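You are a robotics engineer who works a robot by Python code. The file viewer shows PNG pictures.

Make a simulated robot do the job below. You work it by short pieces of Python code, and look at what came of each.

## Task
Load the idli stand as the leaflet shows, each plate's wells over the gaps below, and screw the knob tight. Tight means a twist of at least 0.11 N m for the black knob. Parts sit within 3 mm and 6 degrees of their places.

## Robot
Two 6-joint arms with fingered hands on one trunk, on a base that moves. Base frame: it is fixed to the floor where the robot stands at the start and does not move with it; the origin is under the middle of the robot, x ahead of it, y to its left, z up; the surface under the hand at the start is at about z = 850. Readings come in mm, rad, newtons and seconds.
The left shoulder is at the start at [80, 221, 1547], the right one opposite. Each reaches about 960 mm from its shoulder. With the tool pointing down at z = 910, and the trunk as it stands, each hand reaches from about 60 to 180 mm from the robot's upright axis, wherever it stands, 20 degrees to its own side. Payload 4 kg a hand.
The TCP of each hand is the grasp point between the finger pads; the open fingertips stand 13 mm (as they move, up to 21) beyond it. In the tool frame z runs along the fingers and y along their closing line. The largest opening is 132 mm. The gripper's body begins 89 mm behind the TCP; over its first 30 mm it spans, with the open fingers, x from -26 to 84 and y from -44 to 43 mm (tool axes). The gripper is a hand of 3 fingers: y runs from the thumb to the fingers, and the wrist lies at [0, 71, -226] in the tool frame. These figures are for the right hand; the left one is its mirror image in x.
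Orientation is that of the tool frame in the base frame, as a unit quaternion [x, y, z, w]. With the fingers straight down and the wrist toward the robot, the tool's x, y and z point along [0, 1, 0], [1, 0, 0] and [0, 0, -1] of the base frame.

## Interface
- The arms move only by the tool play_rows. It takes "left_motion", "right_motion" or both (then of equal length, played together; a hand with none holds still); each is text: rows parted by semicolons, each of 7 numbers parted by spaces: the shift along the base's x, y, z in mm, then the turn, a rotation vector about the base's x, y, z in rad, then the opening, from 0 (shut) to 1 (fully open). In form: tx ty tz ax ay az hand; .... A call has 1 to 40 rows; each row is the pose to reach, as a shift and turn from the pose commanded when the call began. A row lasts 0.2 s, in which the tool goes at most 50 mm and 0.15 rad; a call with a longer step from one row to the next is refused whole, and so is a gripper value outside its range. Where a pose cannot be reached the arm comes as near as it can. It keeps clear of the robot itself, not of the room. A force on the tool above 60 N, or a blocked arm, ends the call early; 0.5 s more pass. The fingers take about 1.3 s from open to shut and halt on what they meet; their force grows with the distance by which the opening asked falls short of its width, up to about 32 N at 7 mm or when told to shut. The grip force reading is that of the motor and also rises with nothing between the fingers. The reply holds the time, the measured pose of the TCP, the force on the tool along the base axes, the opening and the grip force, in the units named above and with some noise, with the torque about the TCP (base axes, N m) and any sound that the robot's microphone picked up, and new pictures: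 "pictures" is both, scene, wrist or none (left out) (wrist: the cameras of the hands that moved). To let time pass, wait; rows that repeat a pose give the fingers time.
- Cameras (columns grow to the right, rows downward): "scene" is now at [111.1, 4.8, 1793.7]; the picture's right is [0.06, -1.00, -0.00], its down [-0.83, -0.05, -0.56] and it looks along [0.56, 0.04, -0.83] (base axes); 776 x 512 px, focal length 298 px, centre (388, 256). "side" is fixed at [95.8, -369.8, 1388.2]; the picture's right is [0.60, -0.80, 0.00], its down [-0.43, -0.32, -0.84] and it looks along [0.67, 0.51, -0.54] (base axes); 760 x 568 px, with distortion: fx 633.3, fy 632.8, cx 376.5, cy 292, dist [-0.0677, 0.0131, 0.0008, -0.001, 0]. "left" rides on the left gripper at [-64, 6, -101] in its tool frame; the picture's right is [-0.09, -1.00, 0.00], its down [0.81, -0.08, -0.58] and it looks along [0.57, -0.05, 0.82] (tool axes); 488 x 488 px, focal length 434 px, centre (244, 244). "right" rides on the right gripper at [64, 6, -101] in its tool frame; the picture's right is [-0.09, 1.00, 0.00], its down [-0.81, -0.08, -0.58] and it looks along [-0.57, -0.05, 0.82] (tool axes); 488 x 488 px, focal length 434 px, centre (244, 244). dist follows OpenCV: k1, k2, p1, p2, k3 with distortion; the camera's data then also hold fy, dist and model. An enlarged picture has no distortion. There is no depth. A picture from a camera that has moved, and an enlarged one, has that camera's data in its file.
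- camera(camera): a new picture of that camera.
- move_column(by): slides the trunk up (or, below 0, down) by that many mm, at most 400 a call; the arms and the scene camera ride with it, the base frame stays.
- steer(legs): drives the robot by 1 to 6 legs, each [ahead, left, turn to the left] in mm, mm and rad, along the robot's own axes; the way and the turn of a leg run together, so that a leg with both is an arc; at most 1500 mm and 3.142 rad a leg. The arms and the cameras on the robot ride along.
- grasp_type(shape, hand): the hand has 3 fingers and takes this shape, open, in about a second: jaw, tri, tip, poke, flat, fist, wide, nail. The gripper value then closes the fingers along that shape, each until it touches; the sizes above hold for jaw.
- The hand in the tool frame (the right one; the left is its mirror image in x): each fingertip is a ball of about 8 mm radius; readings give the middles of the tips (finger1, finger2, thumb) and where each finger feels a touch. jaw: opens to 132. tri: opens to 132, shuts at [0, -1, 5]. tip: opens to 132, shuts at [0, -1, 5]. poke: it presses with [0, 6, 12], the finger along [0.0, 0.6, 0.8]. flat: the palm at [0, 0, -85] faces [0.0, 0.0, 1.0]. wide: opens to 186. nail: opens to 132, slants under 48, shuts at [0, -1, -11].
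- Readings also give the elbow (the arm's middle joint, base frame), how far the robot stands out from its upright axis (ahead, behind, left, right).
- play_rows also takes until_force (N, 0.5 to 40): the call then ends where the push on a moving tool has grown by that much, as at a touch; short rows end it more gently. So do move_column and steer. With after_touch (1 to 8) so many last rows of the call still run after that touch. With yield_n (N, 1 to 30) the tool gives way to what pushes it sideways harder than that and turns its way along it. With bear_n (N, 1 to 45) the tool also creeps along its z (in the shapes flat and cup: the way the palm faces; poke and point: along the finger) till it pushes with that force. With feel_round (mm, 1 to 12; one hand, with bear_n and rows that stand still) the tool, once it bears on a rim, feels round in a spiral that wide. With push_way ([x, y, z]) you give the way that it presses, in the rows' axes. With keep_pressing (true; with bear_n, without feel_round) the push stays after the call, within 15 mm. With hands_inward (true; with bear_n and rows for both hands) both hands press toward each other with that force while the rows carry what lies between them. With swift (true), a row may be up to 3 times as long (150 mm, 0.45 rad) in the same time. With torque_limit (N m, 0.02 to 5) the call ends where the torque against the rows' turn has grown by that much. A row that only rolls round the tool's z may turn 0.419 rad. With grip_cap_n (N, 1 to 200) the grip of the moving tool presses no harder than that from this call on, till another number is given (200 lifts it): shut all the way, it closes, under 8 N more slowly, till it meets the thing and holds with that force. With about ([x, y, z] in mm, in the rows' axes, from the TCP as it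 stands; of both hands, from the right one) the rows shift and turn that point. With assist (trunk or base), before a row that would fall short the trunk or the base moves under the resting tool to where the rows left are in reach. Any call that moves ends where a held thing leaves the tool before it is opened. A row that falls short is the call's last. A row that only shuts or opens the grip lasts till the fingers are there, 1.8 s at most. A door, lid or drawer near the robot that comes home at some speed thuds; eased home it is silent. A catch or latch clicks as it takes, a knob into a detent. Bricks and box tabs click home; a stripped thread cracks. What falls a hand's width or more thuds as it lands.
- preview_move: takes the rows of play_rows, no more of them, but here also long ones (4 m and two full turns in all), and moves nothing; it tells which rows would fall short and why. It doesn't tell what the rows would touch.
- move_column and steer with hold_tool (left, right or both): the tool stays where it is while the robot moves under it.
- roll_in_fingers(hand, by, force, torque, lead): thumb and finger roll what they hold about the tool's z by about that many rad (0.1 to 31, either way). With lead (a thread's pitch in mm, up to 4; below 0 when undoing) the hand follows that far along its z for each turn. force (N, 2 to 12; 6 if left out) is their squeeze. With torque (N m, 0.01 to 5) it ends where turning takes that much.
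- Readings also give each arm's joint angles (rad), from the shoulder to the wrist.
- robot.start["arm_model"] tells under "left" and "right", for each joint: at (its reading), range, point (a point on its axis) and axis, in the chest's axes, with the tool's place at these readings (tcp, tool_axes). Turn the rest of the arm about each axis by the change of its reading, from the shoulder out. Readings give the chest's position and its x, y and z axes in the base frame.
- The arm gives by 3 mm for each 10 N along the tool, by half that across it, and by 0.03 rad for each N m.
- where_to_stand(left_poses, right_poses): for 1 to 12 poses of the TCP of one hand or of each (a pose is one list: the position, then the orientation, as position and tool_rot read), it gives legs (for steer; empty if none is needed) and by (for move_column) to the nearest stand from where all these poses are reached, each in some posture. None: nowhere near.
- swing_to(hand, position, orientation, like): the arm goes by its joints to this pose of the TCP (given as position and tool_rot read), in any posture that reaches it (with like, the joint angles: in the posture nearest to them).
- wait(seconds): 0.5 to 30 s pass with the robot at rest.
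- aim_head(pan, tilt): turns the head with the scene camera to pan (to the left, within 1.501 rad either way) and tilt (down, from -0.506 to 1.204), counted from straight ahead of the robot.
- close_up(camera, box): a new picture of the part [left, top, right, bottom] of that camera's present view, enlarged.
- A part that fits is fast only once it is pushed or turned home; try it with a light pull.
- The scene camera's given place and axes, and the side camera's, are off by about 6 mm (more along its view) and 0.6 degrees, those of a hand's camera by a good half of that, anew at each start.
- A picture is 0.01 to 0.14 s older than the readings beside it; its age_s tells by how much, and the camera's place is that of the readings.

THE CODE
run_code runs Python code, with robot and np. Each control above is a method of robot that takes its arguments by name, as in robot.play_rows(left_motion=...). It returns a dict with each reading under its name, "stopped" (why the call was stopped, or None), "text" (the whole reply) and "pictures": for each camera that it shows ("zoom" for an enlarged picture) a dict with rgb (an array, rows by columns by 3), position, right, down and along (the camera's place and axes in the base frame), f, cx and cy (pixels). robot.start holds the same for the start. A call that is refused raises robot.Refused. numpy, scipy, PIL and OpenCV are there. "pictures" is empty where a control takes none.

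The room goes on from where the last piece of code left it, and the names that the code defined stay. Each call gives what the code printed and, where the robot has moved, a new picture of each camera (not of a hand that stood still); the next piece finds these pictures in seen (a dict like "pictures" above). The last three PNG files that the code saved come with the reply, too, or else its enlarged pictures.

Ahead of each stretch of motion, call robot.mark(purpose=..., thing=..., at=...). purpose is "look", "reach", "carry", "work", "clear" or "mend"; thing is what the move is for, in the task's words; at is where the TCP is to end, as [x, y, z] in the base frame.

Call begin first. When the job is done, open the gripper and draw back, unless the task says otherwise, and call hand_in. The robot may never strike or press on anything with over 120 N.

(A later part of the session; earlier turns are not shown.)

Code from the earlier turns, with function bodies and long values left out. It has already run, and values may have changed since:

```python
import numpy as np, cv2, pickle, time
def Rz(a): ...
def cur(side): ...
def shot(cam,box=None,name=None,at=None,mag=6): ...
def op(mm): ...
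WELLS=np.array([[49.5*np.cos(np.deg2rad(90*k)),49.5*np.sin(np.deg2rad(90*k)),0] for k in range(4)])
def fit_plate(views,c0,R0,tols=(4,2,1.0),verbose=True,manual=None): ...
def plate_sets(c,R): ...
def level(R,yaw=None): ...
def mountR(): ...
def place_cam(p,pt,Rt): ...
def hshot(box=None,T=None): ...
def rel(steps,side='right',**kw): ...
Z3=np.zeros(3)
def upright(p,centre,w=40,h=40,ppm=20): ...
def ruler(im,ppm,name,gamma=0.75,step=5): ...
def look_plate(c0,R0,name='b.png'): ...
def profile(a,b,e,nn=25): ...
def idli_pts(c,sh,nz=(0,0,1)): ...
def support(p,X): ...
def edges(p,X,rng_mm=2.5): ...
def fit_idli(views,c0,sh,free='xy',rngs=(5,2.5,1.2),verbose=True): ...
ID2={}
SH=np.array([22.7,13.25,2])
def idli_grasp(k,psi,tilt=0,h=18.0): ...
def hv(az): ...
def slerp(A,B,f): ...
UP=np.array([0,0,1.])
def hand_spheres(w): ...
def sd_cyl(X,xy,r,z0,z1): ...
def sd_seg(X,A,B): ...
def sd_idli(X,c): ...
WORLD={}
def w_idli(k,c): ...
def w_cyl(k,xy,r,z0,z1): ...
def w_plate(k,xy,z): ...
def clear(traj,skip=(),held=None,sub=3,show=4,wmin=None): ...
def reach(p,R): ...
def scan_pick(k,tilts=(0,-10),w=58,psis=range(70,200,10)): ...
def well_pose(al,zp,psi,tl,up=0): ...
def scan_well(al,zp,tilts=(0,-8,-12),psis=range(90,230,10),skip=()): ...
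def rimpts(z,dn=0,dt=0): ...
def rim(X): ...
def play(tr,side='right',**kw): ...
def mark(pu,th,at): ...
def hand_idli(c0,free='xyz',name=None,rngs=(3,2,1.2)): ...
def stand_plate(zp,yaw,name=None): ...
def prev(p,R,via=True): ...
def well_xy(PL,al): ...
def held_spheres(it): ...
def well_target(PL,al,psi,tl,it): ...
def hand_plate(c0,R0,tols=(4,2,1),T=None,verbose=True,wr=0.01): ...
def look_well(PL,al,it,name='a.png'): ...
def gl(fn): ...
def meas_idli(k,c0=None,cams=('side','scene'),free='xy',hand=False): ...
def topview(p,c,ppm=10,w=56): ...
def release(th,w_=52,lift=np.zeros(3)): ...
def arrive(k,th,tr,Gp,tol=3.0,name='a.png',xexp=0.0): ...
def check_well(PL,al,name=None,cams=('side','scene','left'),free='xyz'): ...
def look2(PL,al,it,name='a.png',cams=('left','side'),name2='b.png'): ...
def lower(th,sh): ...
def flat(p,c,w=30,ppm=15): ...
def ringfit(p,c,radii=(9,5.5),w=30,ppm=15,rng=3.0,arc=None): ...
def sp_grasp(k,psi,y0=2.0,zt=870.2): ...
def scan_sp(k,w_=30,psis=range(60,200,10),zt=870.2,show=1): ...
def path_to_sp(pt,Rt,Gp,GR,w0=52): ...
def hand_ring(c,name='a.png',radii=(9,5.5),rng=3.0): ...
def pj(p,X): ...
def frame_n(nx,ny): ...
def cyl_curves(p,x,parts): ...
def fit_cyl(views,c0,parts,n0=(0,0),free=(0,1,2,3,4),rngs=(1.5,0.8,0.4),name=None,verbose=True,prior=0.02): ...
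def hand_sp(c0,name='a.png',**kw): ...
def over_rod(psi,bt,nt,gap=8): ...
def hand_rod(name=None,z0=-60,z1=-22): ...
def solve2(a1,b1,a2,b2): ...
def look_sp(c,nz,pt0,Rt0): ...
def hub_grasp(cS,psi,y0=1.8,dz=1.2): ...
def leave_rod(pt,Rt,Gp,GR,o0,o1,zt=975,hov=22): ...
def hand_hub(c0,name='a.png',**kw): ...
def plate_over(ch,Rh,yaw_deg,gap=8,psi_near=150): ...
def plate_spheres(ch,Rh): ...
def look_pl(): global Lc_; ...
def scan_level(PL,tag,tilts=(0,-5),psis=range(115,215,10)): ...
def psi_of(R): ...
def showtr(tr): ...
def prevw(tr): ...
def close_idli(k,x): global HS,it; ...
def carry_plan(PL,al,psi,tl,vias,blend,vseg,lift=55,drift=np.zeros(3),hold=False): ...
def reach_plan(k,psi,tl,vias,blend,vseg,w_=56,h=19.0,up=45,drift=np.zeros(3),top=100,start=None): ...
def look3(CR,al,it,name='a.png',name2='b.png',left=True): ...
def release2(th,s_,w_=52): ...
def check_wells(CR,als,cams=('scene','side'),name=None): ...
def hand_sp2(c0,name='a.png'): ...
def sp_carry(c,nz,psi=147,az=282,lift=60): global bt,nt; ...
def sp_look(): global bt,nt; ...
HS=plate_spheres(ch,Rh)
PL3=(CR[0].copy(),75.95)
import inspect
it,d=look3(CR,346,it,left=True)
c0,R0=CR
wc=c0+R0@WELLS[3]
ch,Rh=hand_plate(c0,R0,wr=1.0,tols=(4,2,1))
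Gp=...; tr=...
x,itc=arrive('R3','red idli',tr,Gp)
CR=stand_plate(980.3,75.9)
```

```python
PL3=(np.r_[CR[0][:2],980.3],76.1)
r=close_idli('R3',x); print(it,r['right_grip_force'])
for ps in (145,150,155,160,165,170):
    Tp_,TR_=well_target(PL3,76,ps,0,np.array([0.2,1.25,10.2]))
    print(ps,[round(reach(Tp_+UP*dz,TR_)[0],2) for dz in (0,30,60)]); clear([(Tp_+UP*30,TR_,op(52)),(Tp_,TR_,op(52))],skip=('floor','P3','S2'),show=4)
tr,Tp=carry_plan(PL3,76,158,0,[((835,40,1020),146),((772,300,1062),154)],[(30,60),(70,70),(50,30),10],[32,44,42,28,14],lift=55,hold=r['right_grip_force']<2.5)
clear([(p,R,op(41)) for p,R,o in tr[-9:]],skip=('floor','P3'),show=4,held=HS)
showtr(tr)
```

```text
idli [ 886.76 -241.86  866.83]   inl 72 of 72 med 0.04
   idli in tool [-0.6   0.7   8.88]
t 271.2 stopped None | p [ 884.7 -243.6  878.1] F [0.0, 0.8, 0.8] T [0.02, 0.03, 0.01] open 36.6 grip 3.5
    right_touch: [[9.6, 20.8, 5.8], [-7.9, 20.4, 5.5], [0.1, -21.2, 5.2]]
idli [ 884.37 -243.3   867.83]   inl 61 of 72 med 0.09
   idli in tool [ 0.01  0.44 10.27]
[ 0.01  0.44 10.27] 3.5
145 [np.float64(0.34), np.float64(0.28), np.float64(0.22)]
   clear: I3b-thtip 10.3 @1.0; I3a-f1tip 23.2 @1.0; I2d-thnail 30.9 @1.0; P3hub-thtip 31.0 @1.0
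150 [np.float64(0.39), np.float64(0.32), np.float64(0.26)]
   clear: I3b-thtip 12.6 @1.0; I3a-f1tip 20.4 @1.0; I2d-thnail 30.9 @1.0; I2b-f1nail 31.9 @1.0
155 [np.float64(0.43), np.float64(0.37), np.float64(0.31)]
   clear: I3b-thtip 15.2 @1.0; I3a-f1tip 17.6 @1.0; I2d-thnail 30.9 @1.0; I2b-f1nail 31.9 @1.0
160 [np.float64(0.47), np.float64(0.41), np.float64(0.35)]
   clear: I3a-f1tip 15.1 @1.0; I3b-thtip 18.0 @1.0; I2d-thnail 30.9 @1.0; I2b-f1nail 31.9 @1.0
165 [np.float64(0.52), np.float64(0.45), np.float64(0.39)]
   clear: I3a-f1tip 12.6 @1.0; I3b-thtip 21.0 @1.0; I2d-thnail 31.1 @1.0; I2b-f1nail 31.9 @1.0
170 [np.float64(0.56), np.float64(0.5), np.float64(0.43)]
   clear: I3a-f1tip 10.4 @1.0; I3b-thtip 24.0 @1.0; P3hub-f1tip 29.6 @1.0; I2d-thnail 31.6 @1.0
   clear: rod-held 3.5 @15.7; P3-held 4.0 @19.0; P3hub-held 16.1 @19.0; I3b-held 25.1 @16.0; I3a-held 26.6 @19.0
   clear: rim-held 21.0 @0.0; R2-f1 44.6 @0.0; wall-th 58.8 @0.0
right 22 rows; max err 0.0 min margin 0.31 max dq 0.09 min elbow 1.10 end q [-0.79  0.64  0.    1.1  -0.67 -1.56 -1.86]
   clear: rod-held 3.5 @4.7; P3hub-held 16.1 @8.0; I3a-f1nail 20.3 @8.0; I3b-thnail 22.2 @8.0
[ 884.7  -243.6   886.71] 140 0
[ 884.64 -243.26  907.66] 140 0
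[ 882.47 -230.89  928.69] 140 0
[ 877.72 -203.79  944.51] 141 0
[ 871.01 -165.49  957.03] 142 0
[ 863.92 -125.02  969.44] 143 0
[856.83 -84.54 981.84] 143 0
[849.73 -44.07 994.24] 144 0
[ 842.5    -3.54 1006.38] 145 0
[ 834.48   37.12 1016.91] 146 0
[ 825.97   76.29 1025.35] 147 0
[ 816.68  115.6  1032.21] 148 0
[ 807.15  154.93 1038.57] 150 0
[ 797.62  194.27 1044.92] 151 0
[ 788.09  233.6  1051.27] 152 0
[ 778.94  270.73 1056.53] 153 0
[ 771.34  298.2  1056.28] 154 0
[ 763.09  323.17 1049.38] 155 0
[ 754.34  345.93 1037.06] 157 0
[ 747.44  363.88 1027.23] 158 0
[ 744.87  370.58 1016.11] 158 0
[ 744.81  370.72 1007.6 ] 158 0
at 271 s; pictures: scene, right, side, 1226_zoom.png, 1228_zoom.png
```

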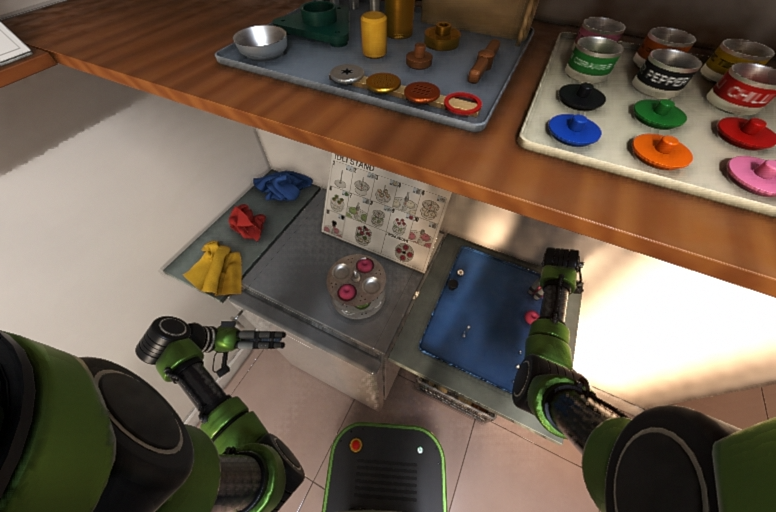

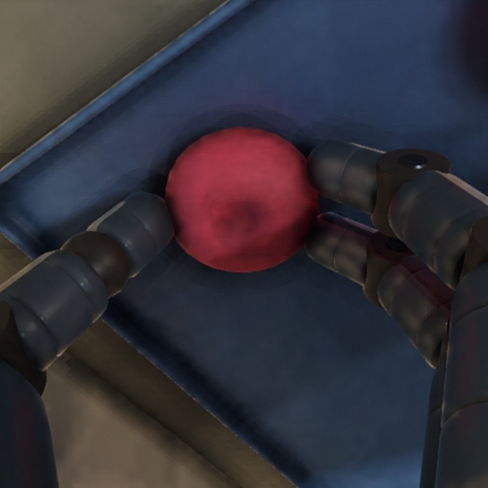

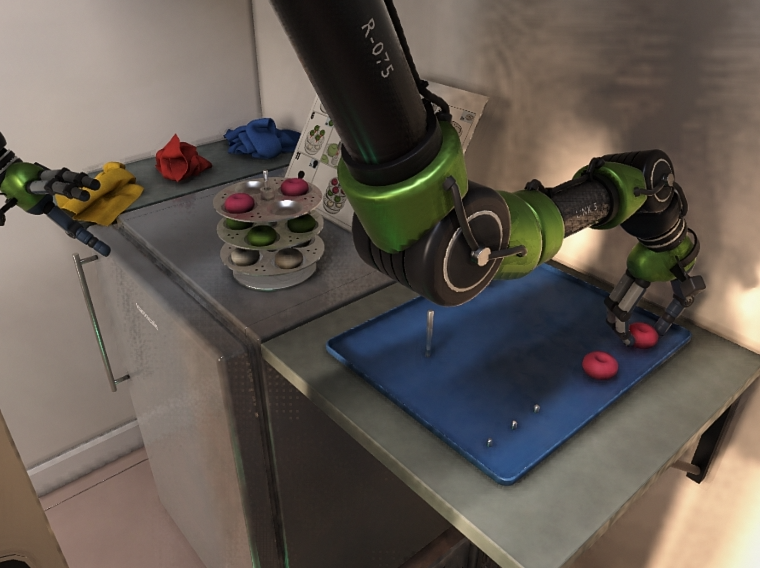

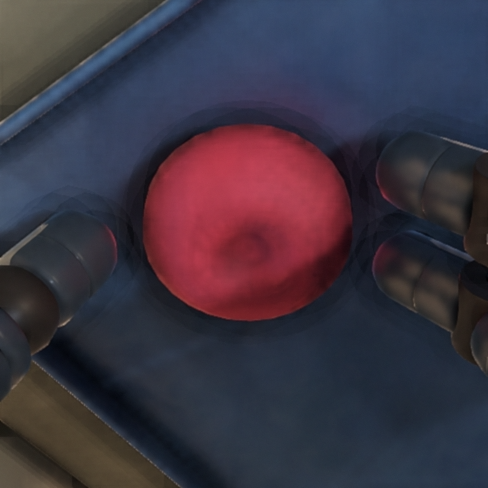

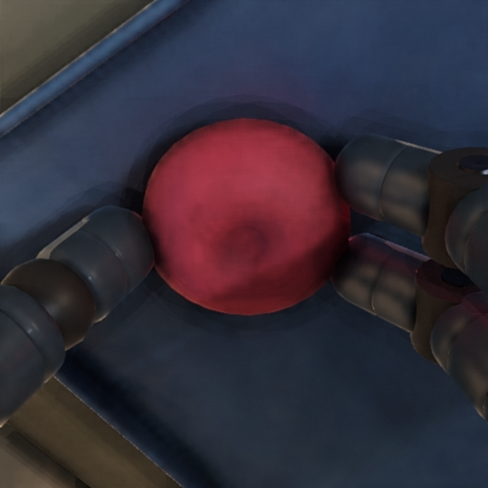

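```python
tr,Tp=carry_plan(PL3,76,158,0,[((838,40,1020),146),((772,352,1066),155)],[(30,60),(70,70),(50,25),10],[32,44,42,26,14],lift=55)
o=clear([(p,R,op(41)) for p,R,o in tr[-9:]],skip=('floor','P3'),show=4,held=HS)
showtr(tr[-9:])
assert o[0][0]>10
mark('carry','red idli',tr[-1][0]); r=play(tr)
it,d=look3(CR,76,it)
```

```text
clear: P3-held 4.0 @19.0; P3hub-held 16.1 @19.0; rod-held 20.6 @16.3; I3b-held 26.3 @19.0; I3a-held 26.6 @19.0
   clear: rim-held 21.1 @0.0; R2-f1 44.7 @0.0; wall-th 58.8 @0.0
right 22 rows; max err 0.0 min margin 0.33 max dq 0.09 min elbow 1.10 end q [-0.79  0.64  0.    1.1  -0.67 -1.56 -1.86]
   clear: P3hub-held 16.1 @8.0; I3a-f1nail 20.3 @8.0; rod-held 20.6 @5.3; I3b-thnail 22.2 @8.0
[ 803.    205.46 1044.39] 151 0
[ 794.47  245.78 1050.34] 152 0
[ 785.94  286.1  1056.28] 153 0
[ 778.31  320.38 1060.6 ] 154 0
[ 770.21  344.92 1058.56] 155 0
[ 759.54  360.57 1046.57] 156 0
[ 748.66  368.07 1029.44] 158 0
[ 744.91  370.65 1016.33] 158 0
[ 744.81  370.72 1007.6 ] 158 0
right 22 rows; max err 0.0 min margin 0.33 max dq 0.09 min elbow 1.10 end q [-0.79  0.64  0.    1.1  -0.67 -1.56 -1.86]
t 277.2 stopped None | p [ 747.2  372.2 1006.7] F [-0.6, 0.3, -0.8] T [0.01, 0.01, 0.0] open 37.7 grip 3.5
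    right_touch: [[9.9, 20.4, 6.4], [-7.8, 20.0, 6.0], [0.5, -21.9, 5.5]]
   off [ 2.39  1.48 -0.9 ] [-0.58  4.44 -4.71]
idli [746.85 372.88 994.85]   inl 56 of 72 med 0.08
   idli in tool [-0.53  0.54 11.85]
plate c [730.89 322.25 980.89] normal(deg) [0.06 0.03] wells at 76.0 n [2, 2, 0, 0, 0] rms 0.01
   hand: well - idli [ -3.83  -1.82 -14.  ] tcp over well rim 25.8
   by reading [ -3.3   -1.88 -14.55]
   3 cams [ -3.37  -1.34 -14.88]
at 277 s; pictures: scene, right, side, a.png, b.png
```

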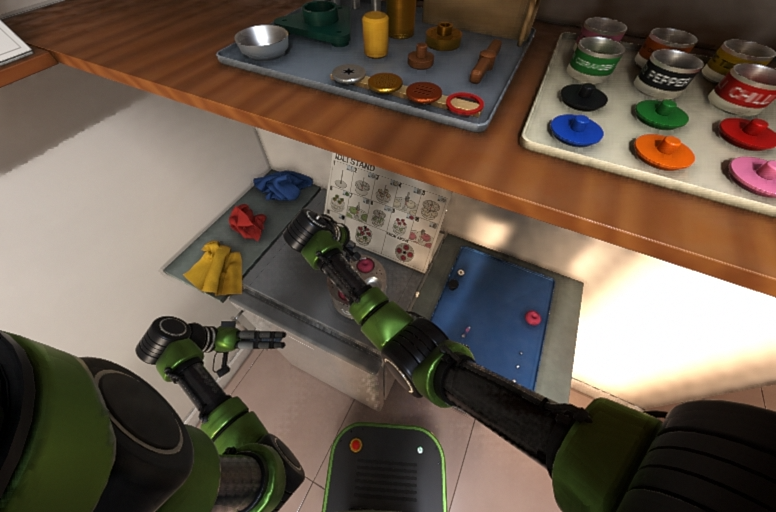

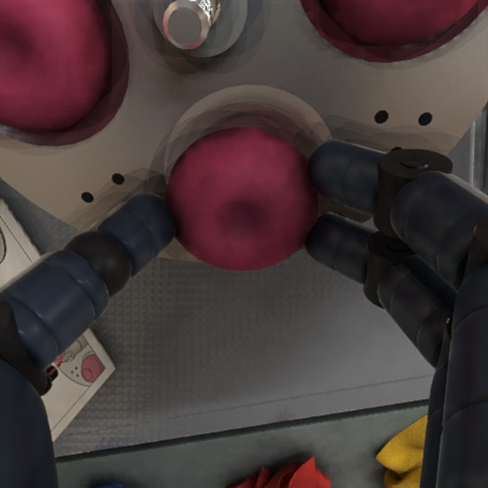

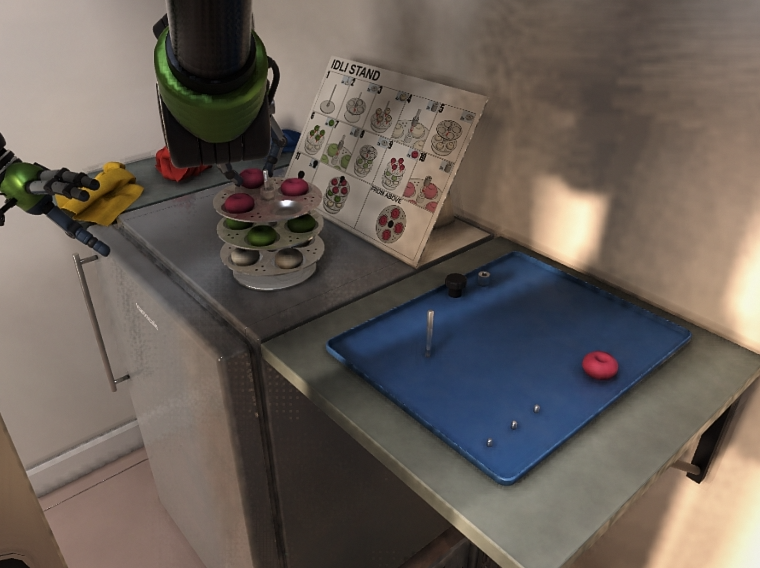

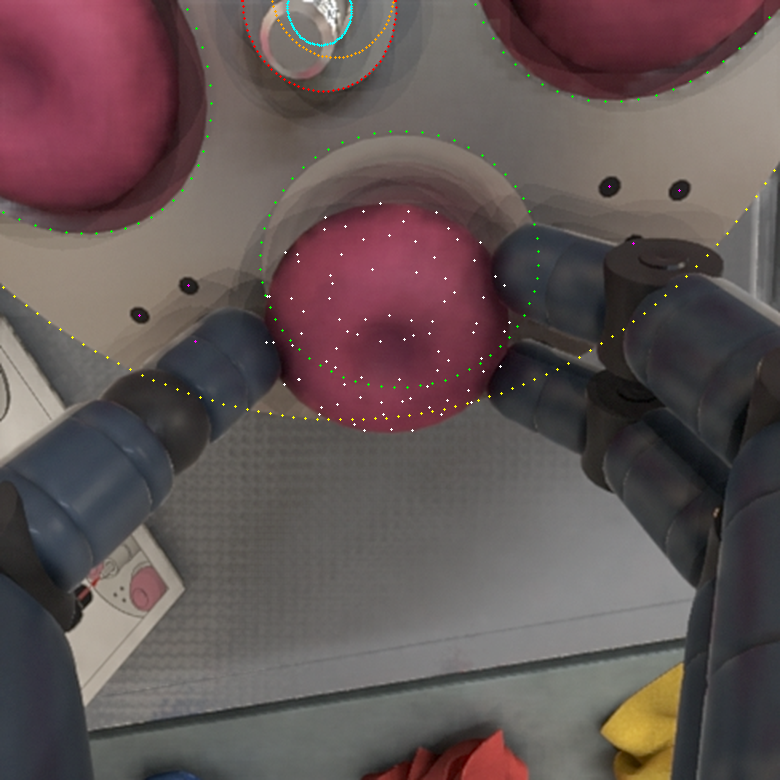

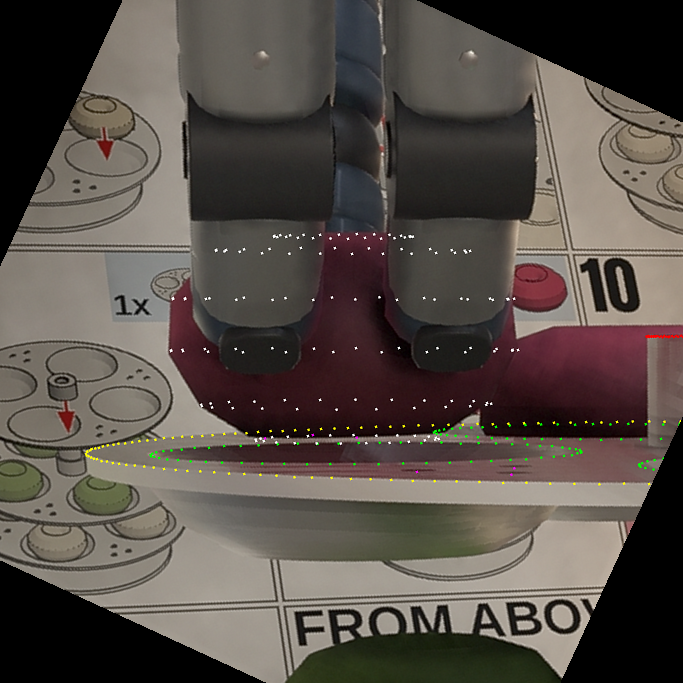

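```python
r=lower('red idli',[-2.8,-1.35,-9.4])
it,d=look3(CR,76,it,left=True)
```

```text
t 278.3 stopped None | p [743.9 371.2 997. ] F [-1.4, 0.3, -0.6] T [-0.03, 0.0, 0.03] open 37.5 grip 2.6
    right_touch: [[10.4, 20.4, 6.4], [-8.3, 19.5, 6.0], [0.8, -21.4, 6.0]]
idli [743.62 371.59 985.84]   inl 51 of 72 med 0.12
   idli in tool [-0.28  0.36 11.16]
plate c [731.41 323.71 980.81] normal(deg) [0.01 0.04] wells at 76.1 n [1, 0, 0, 0, 0] rms 0.00
   hand: well - idli [-0.15  0.95 -5.06] tcp over well rim 16.2
   by reading [-0.07 -0.58 -5.53]
   3 cams [ 0.58  1.3  -6.39]
at 278 s; pictures: scene, right, side, a.png, b.png
```

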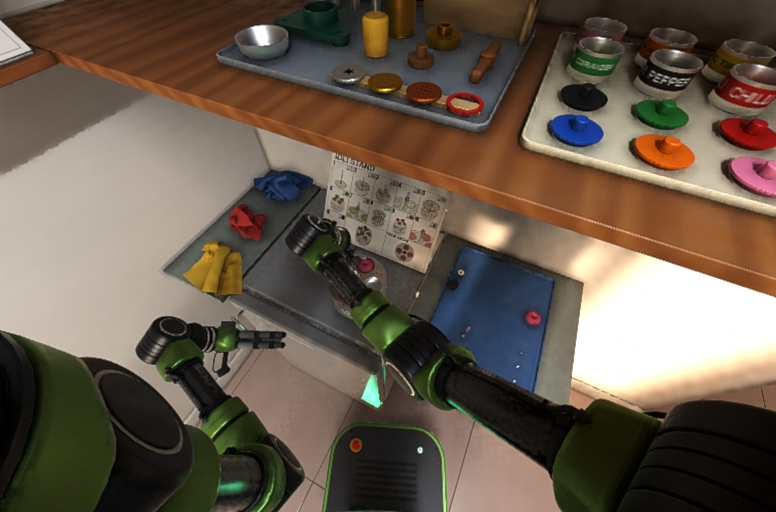

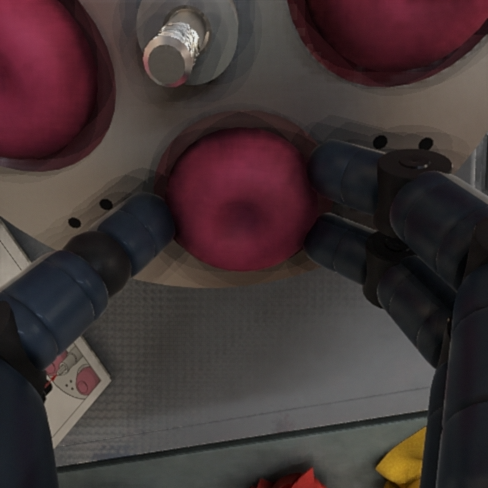

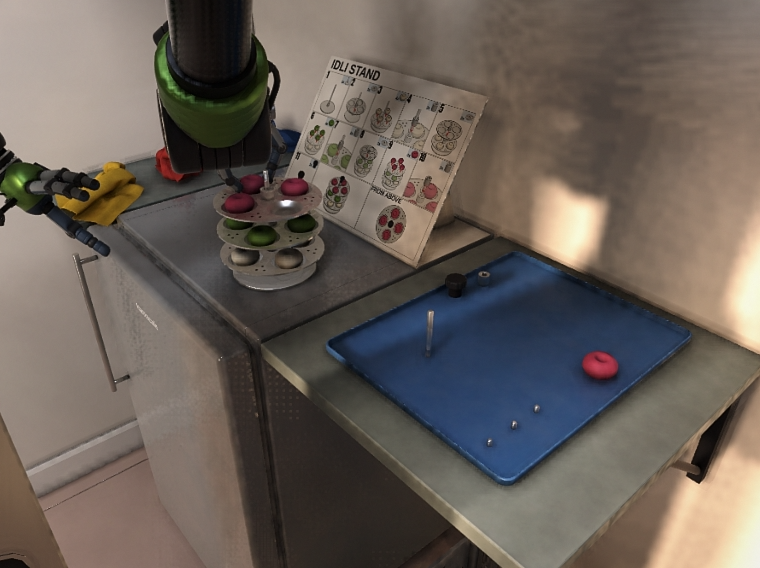

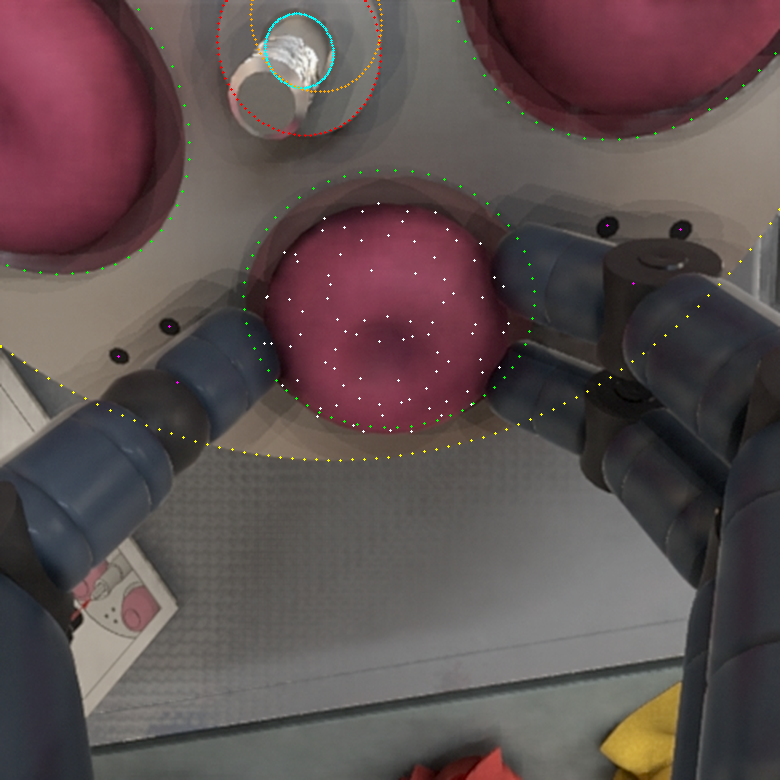

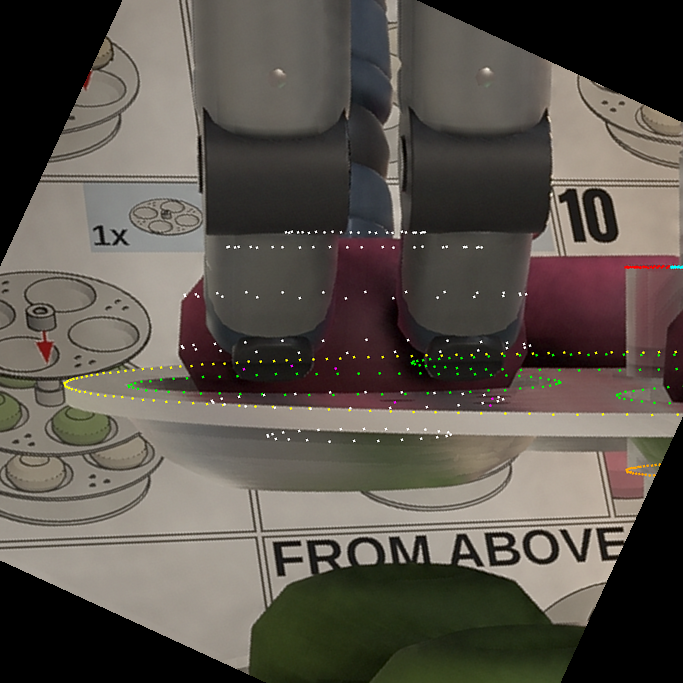

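```python
r=release('red idli',52)
w_idli('I3c',well_xy(PL3,76)+UP*2.6)
c0,R0=CR; wc=c0+R0@WELLS[0]
x=hand_idli(wc+UP*2.6,'xyz',name='a.png'); ch,Rh=hand_plate(c0,R0,wr=1.0,tols=(4,2,1)); print(ch+Rh@WELLS[0]-x[:3])
tr,Gp=reach_plan('R2',148,0,[((762,300,1066),156,0),((778,20,1020),152,0)],[(22,22),(40,60),(70,70),(60,35),12],[26,34,44,44,32,16],up=58,drift=np.array([3,-4,0.]),top=85)
showtr(tr)
```

```text
t 279.5 stopped None | p [744.3 371.1 996.8] F [-0.4, -0.3, 0.2] T [0.02, 0.02, 0.03] open 51.0 grip 0.0
    left_mean force: [-0.33, 0.16, -0.29]
    right_mean force: [0.05, 0.01, -0.19]
idli [743.9  372.14 983.37]   inl 50 of 72 med 0.11
   idli in tool [-0.84  0.71 13.43]
plate c [731.32 323.09 981.21] normal(deg) [0.16 0.01] wells at 75.8 n [1, 1, 0, 0, 0] rms 0.02
[-0.2  -0.29 -2.2 ]
   clear: I3c-f2tip 9.7 @0.0; I3a-f1nail 18.4 @0.0; I3b-thnail 18.9 @0.0; rod-f2nail 20.9 @4.7; P3hub-f1tip 36.7 @0.0
   clear: R2-f1tip 6.5 @4.0; rim-thtip 22.9 @4.0; p1-f1 65.1 @4.0; p3-f1 105.6 @4.0
right 23 rows; max err 0.0 min margin 0.21 max dq 0.11 min elbow 1.10 end q [ 0.4   0.06  0.    1.58 -0.25 -0.98 -2.75]
every row is in reach
[ 744.75  370.51 1005.4 ] 158 52
[ 745.86  369.02 1026.92] 158 52
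[ 747.89  363.28 1048.86] 158 52
[ 752.3   344.3  1058.61] 157 53
[ 758.27  312.91 1061.99] 156 54
[ 762.37  279.98 1061.13] 156 54
[ 765.23  243.49 1056.71] 155 54
[ 767.65  201.14 1049.76] 155 54
[ 770.07  158.78 1042.8 ] 154 54
[ 772.49  116.43 1035.84] 153 54
[ 774.89   74.09 1028.82] 153 54
[ 777.07   31.87 1021.03] 152 54
[ 778.96  -10.17 1012.25] 151 54
[ 780.56  -52.01 1002.5 ] 151 55
[782.04 -93.76 992.35] 150 55
[ 783.52 -135.51  982.2 ] 149 55
[ 784.97 -176.49  971.77] 149 56
[ 786.04 -206.49  957.95] 148 56
[ 786.51 -219.82  939.6 ] 148 56
[ 786.53 -220.26  917.25] 148 56
[ 786.53 -220.26  900.86] 148 56
[ 786.53 -220.26  885.24] 148 56
[ 786.53 -220.26  876.6 ] 148 56
at 280 s; pictures: scene, right, side, a.png
```

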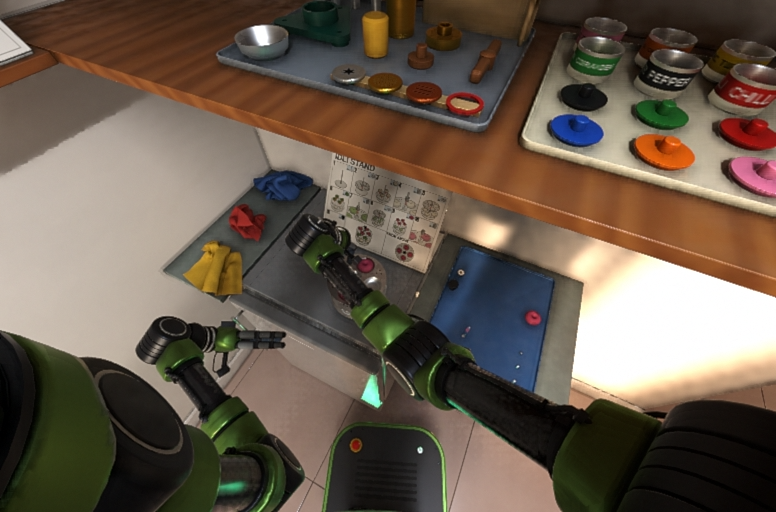

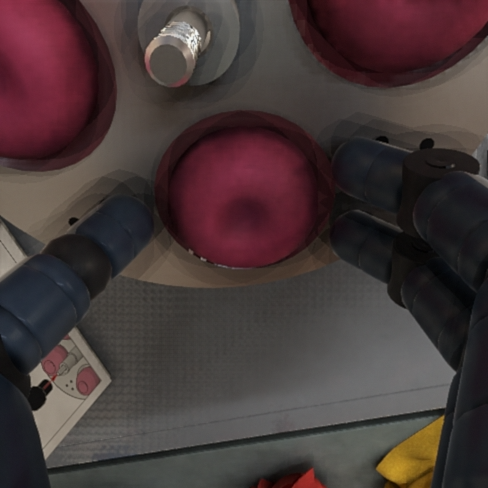

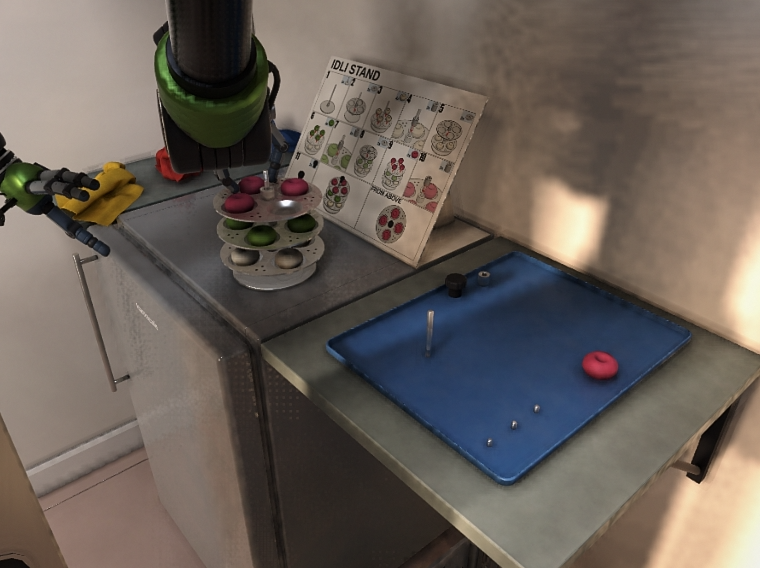

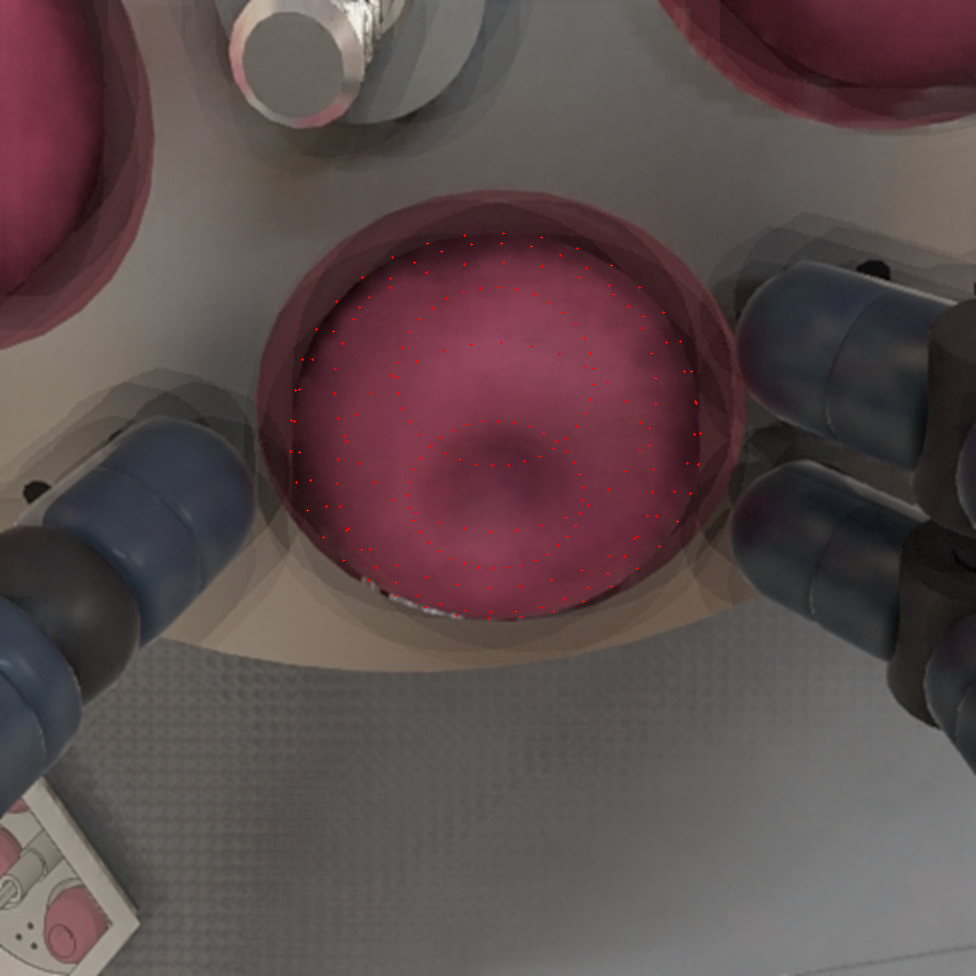

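```python
x,itc=arrive('R2','red idli',tr,Gp)
print(itc)
CR=stand_plate(980.3,75.9); print(CR[0]); check_wells(CR,[166,346,76])
```

```text
right 23 rows; max err 0.0 min margin 0.21 max dq 0.11 min elbow 1.10 end q [ 0.4   0.06  0.    1.58 -0.25 -0.98 -2.75]
t 285.1 stopped None | p [ 786.4 -224.2  877. ] F [0.6, -0.4, -0.4] T [0.02, -0.01, 0.0] open 55.3 grip 0.0
   off [-0.13 -3.94  0.4 ] [ 3.69 -2.53  0.93]
idli [ 785.93 -218.91  866.06]   inl 56 of 72 med 0.17
   idli in tool [-4.19  3.2  10.96]
[-4.19  3.2  10.96]
plate c [731.62 322.25 980.44] normal(deg) [0.01 0.27] wells at 76.0 n [12, 2] rms 0.06
[731.62 322.25 980.44]
  well 166: off [ 0.18 -0.37  0.01] tilt [-0.14  0.14]
  well 346: off [ 3.04  0.48 -6.49] tilt [-0.2   4.29]
  well 76: off [-0.15 -0.58  0.55] tilt [0.08 3.06]
at 285 s; pictures: scene, right, side, a.png
```

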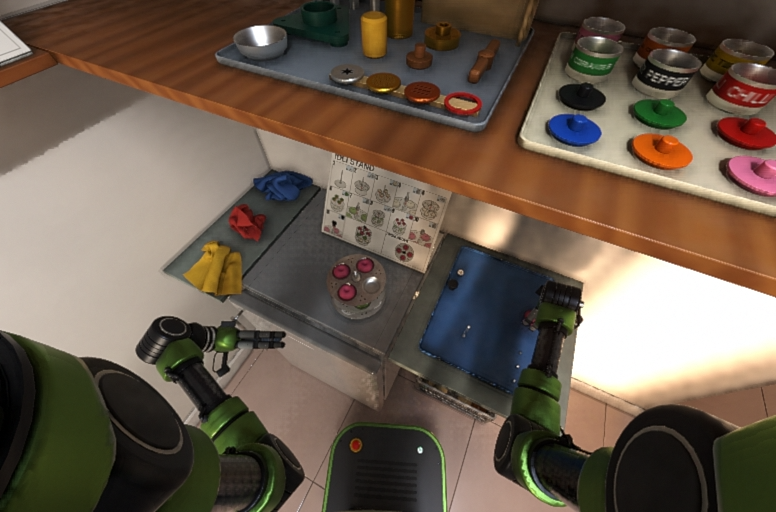

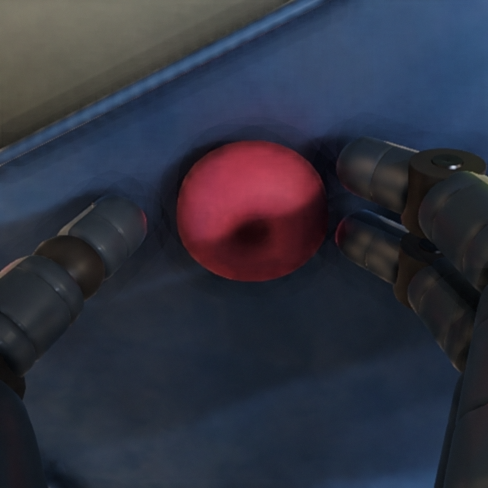

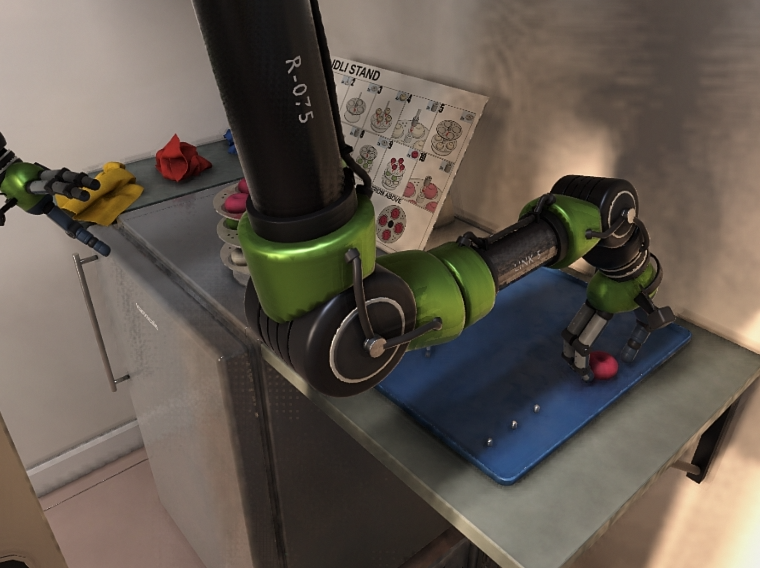

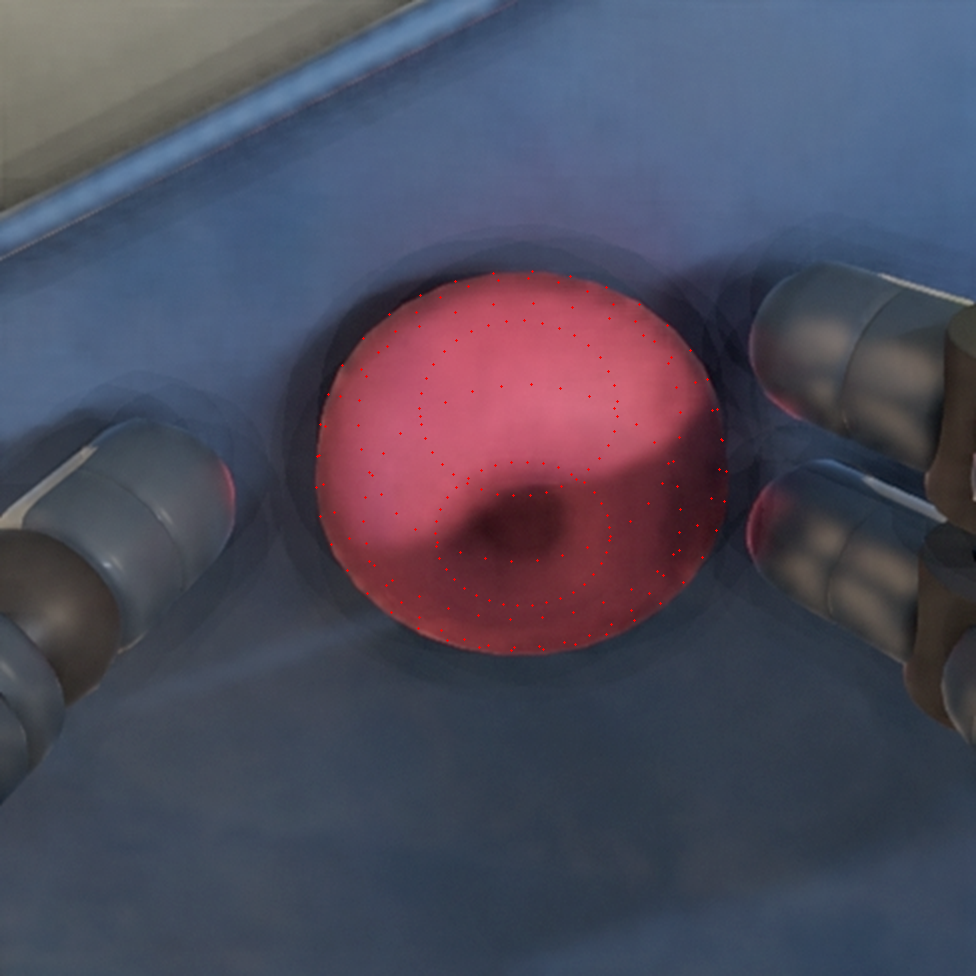

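```python
check_wells(CR,[346,76],cams=('scene',))
x=hand_idli(x[:3],'xyz'); pt,Rt=cur('right'); e=Rt.T@(x[:3]-pt)-np.array([0.2,1.2,10.3]); print(e)
s_=Rt@(np.where(np.abs(e)>0.8,e*0.8,0)); mark('reach','red idli',pt+s_)
r=rel([(s_,Z3,op(50)),(s_,Z3,0)],grip_cap_n=3.5)
x=hand_idli(x[:3],'xyz'); pt,Rt=cur('right'); it=Rt.T@(x[:3]-pt); HS=held_spheres(it); WORLD.pop('R2',None)
for ps in (160,165,170,175,180):
    Tp_,TR_=well_target(PL3,256,ps,0,np.array([0.2,1.25,10.2]))
    print(ps,[round(reach(Tp_+UP*dz,TR_)[0],2) for dz in (0,30,60)]); clear([(Tp_+UP*30,TR_,op(52)),(Tp_,TR_,op(52))],skip=('floor','P3','S2'),show=4)
tr,Tp=carry_plan(PL3,256,172,0,[((748,40,1018),160),((724,222,1034),170)],[(30,60),(70,70),(50,25),10],[32,44,42,26,14],lift=55,hold=r['right_grip_force']<2.5)
showtr(tr)
```

```text
well 346: off [-1.08 -1.26  0.  ] tilt [0. 0.]
  well 76: off [ 0.08 -0.56  0.  ] tilt [0. 0.]
idli [ 785.59 -219.28  867.29]   inl 72 of 72 med 0.08
   idli in tool [-3.7   3.29  9.73]
[-3.9   2.09 -0.57]
t 286.8 stopped None | p [ 785.9 -218.9  877.5] F [0.8, 0.5, 0.0] T [-0.01, -0.04, -0.01] open 37.1 grip 2.6
    right_touch: [[11.2, 21.8, 6.2], [-7.7, 20.0, 6.8], [1.1, -20.0, 5.0]]
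idli [ 784.23 -218.8   867.6 ]   inl 61 of 72 med 0.09
   idli in tool [0.82 1.48 9.89]
160 [np.float64(0.39), np.float64(0.33), np.float64(0.26)]
   clear: I3a-f2tip 9.5 @1.0; I3b-thtip 24.8 @1.0; P3hub-f2tip 27.2 @1.0; I2a-thnail 31.3 @1.0
165 [np.float64(0.44), np.float64(0.37), np.float64(0.31)]
   clear: I3a-f2tip 11.6 @1.0; I3b-thtip 21.8 @1.0; P3hub-f2tip 30.1 @1.0; I2a-thnail 30.9 @1.0
170 [np.float64(0.48), np.float64(0.41), np.float64(0.35)]
   clear: I3a-f2tip 14.0 @1.0; I3b-thtip 18.8 @1.0; I2a-thnail 30.7 @1.0; I2c-f2nail 31.9 @1.0
175 [np.float64(0.52), np.float64(0.45), np.float64(0.39)]
   clear: I3b-thtip 15.9 @1.0; I3a-f2tip 16.5 @1.0; I2a-thnail 30.7 @1.0; I2c-f2nail 31.9 @1.0
180 [np.float64(0.56), np.float64(0.49), np.float64(0.42)]
   clear: I3b-thtip 13.3 @1.0; I3a-f2tip 19.1 @1.0; I2a-thnail 30.7 @1.0; I2c-f2nail 31.9 @1.0
   clear: P3-held 4.4 @15.0; P3hub-held 15.6 @15.0; rod-held 22.5 @15.0; I3a-held 26.7 @15.0; I3b-held 27.2 @15.0
   clear: rim-held 22.9 @0.0; p1-f1 82.4 @0.0; p3-f1 119.4 @0.0
right 18 rows; max err 0.0 min margin 0.24 max dq 0.11 min elbow 1.60 end q [-0.7   0.33  0.    1.6  -0.57 -1.52 -2.23]
[ 785.9  -218.9   886.31] 148 0
[ 785.84 -218.46  907.67] 148 0
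[ 783.89 -205.16  929.34] 149 0
[ 779.78 -177.12  945.71] 150 0
[ 774.01 -137.67  959.33] 152 0
[768.02 -96.78 972.83] 154 0
[762.04 -55.89 986.33] 156 0
[756.05 -14.97 999.73] 157 0
[ 750.13   26.52 1010.95] 159 0
[ 744.55   66.88 1018.85] 162 0
[ 739.07  107.69 1023.95] 164 0
[ 733.67  148.68 1027.55] 166 0
[ 728.56  187.71 1030.8 ] 168 0
[ 725.23  215.78 1031.68] 170 0
[ 722.79  241.27 1029.95] 171 0
[ 721.29  263.93 1025.51] 172 0
[ 720.69  273.17 1016.28] 172 0
[ 720.68  273.37 1007.6 ] 172 0
at 287 s; pictures: scene, right, side, 1291_zoom.png, 1292_zoom.png, 1294_zoom.png
```

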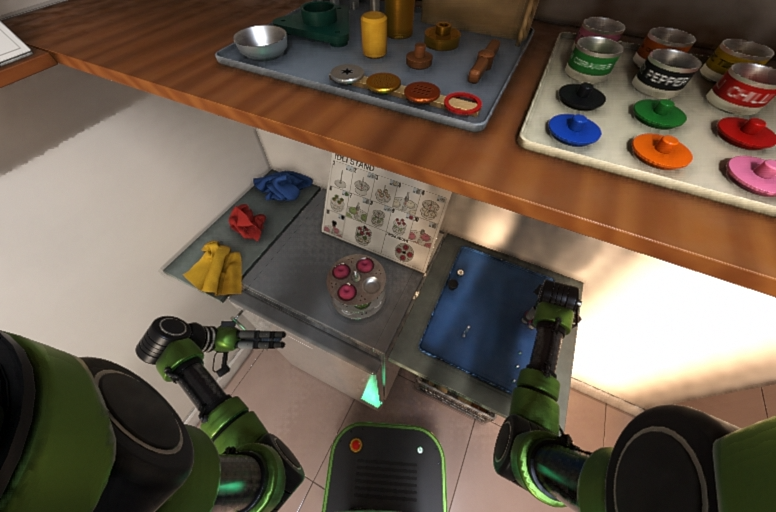

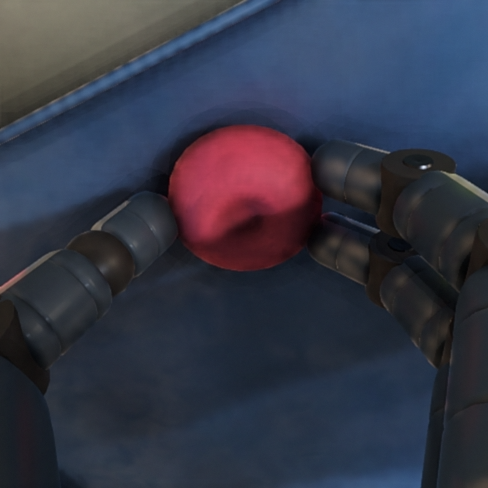

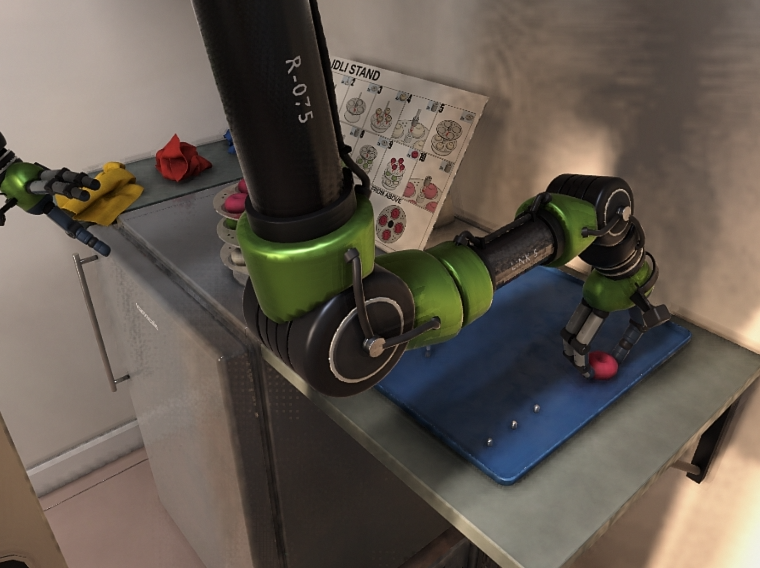

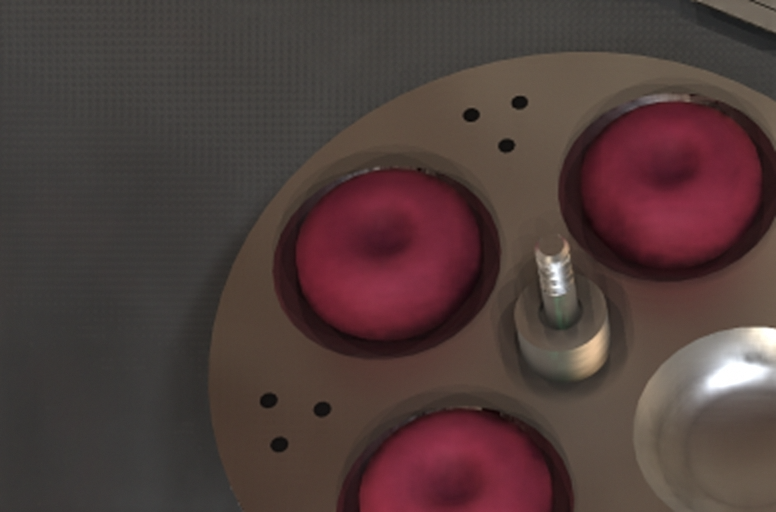

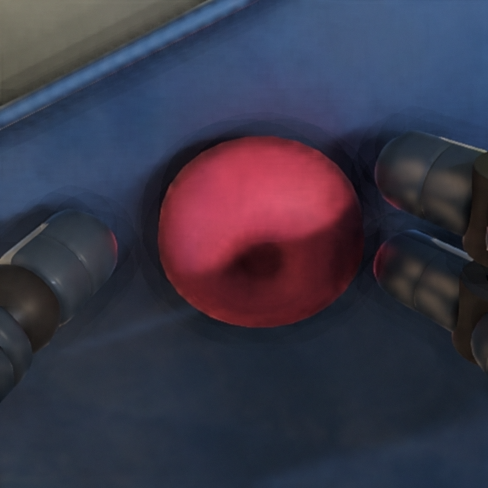

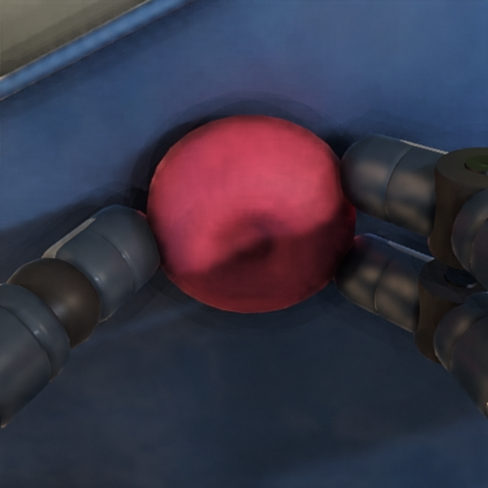

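```python
mark('carry','red idli',tr[-1][0]); r=play(tr)
it,d=look3(CR,256,it)
```

```text
right 18 rows; max err 0.0 min margin 0.24 max dq 0.11 min elbow 1.60 end q [-0.7   0.33  0.    1.6  -0.57 -1.52 -2.23]
t 291.8 stopped None | p [ 720.3  274.3 1006.3] F [-0.4, -1.0, 0.0] T [-0.02, -0.01, -0.02] open 37.9 grip 3.7
    right_touch: [[10.7, 21.7, 5.8], [-7.6, 20.6, 5.9], [1.8, -19.6, 4.9]]
   off [-0.38  0.93 -1.3 ] [-3.22 -5.45  2.35]
idli [719.14 273.96 995.61]   inl 56 of 72 med 0.09
   idli in tool [ 0.47  1.17 10.68]
plate c [731.84 322.81 980.19] normal(deg) [0.17 0.05] wells at 76.0 n [2, 0, 3, 3, 6] rms 0.02
   hand: well - idli [  0.58   0.04 -15.35] tcp over well rim 26.0
   by reading [  0.31  -0.52 -14.94]
   3 cams [  0.43   0.94 -16.37]
at 292 s; pictures: scene, right, side, a.png, b.png
```

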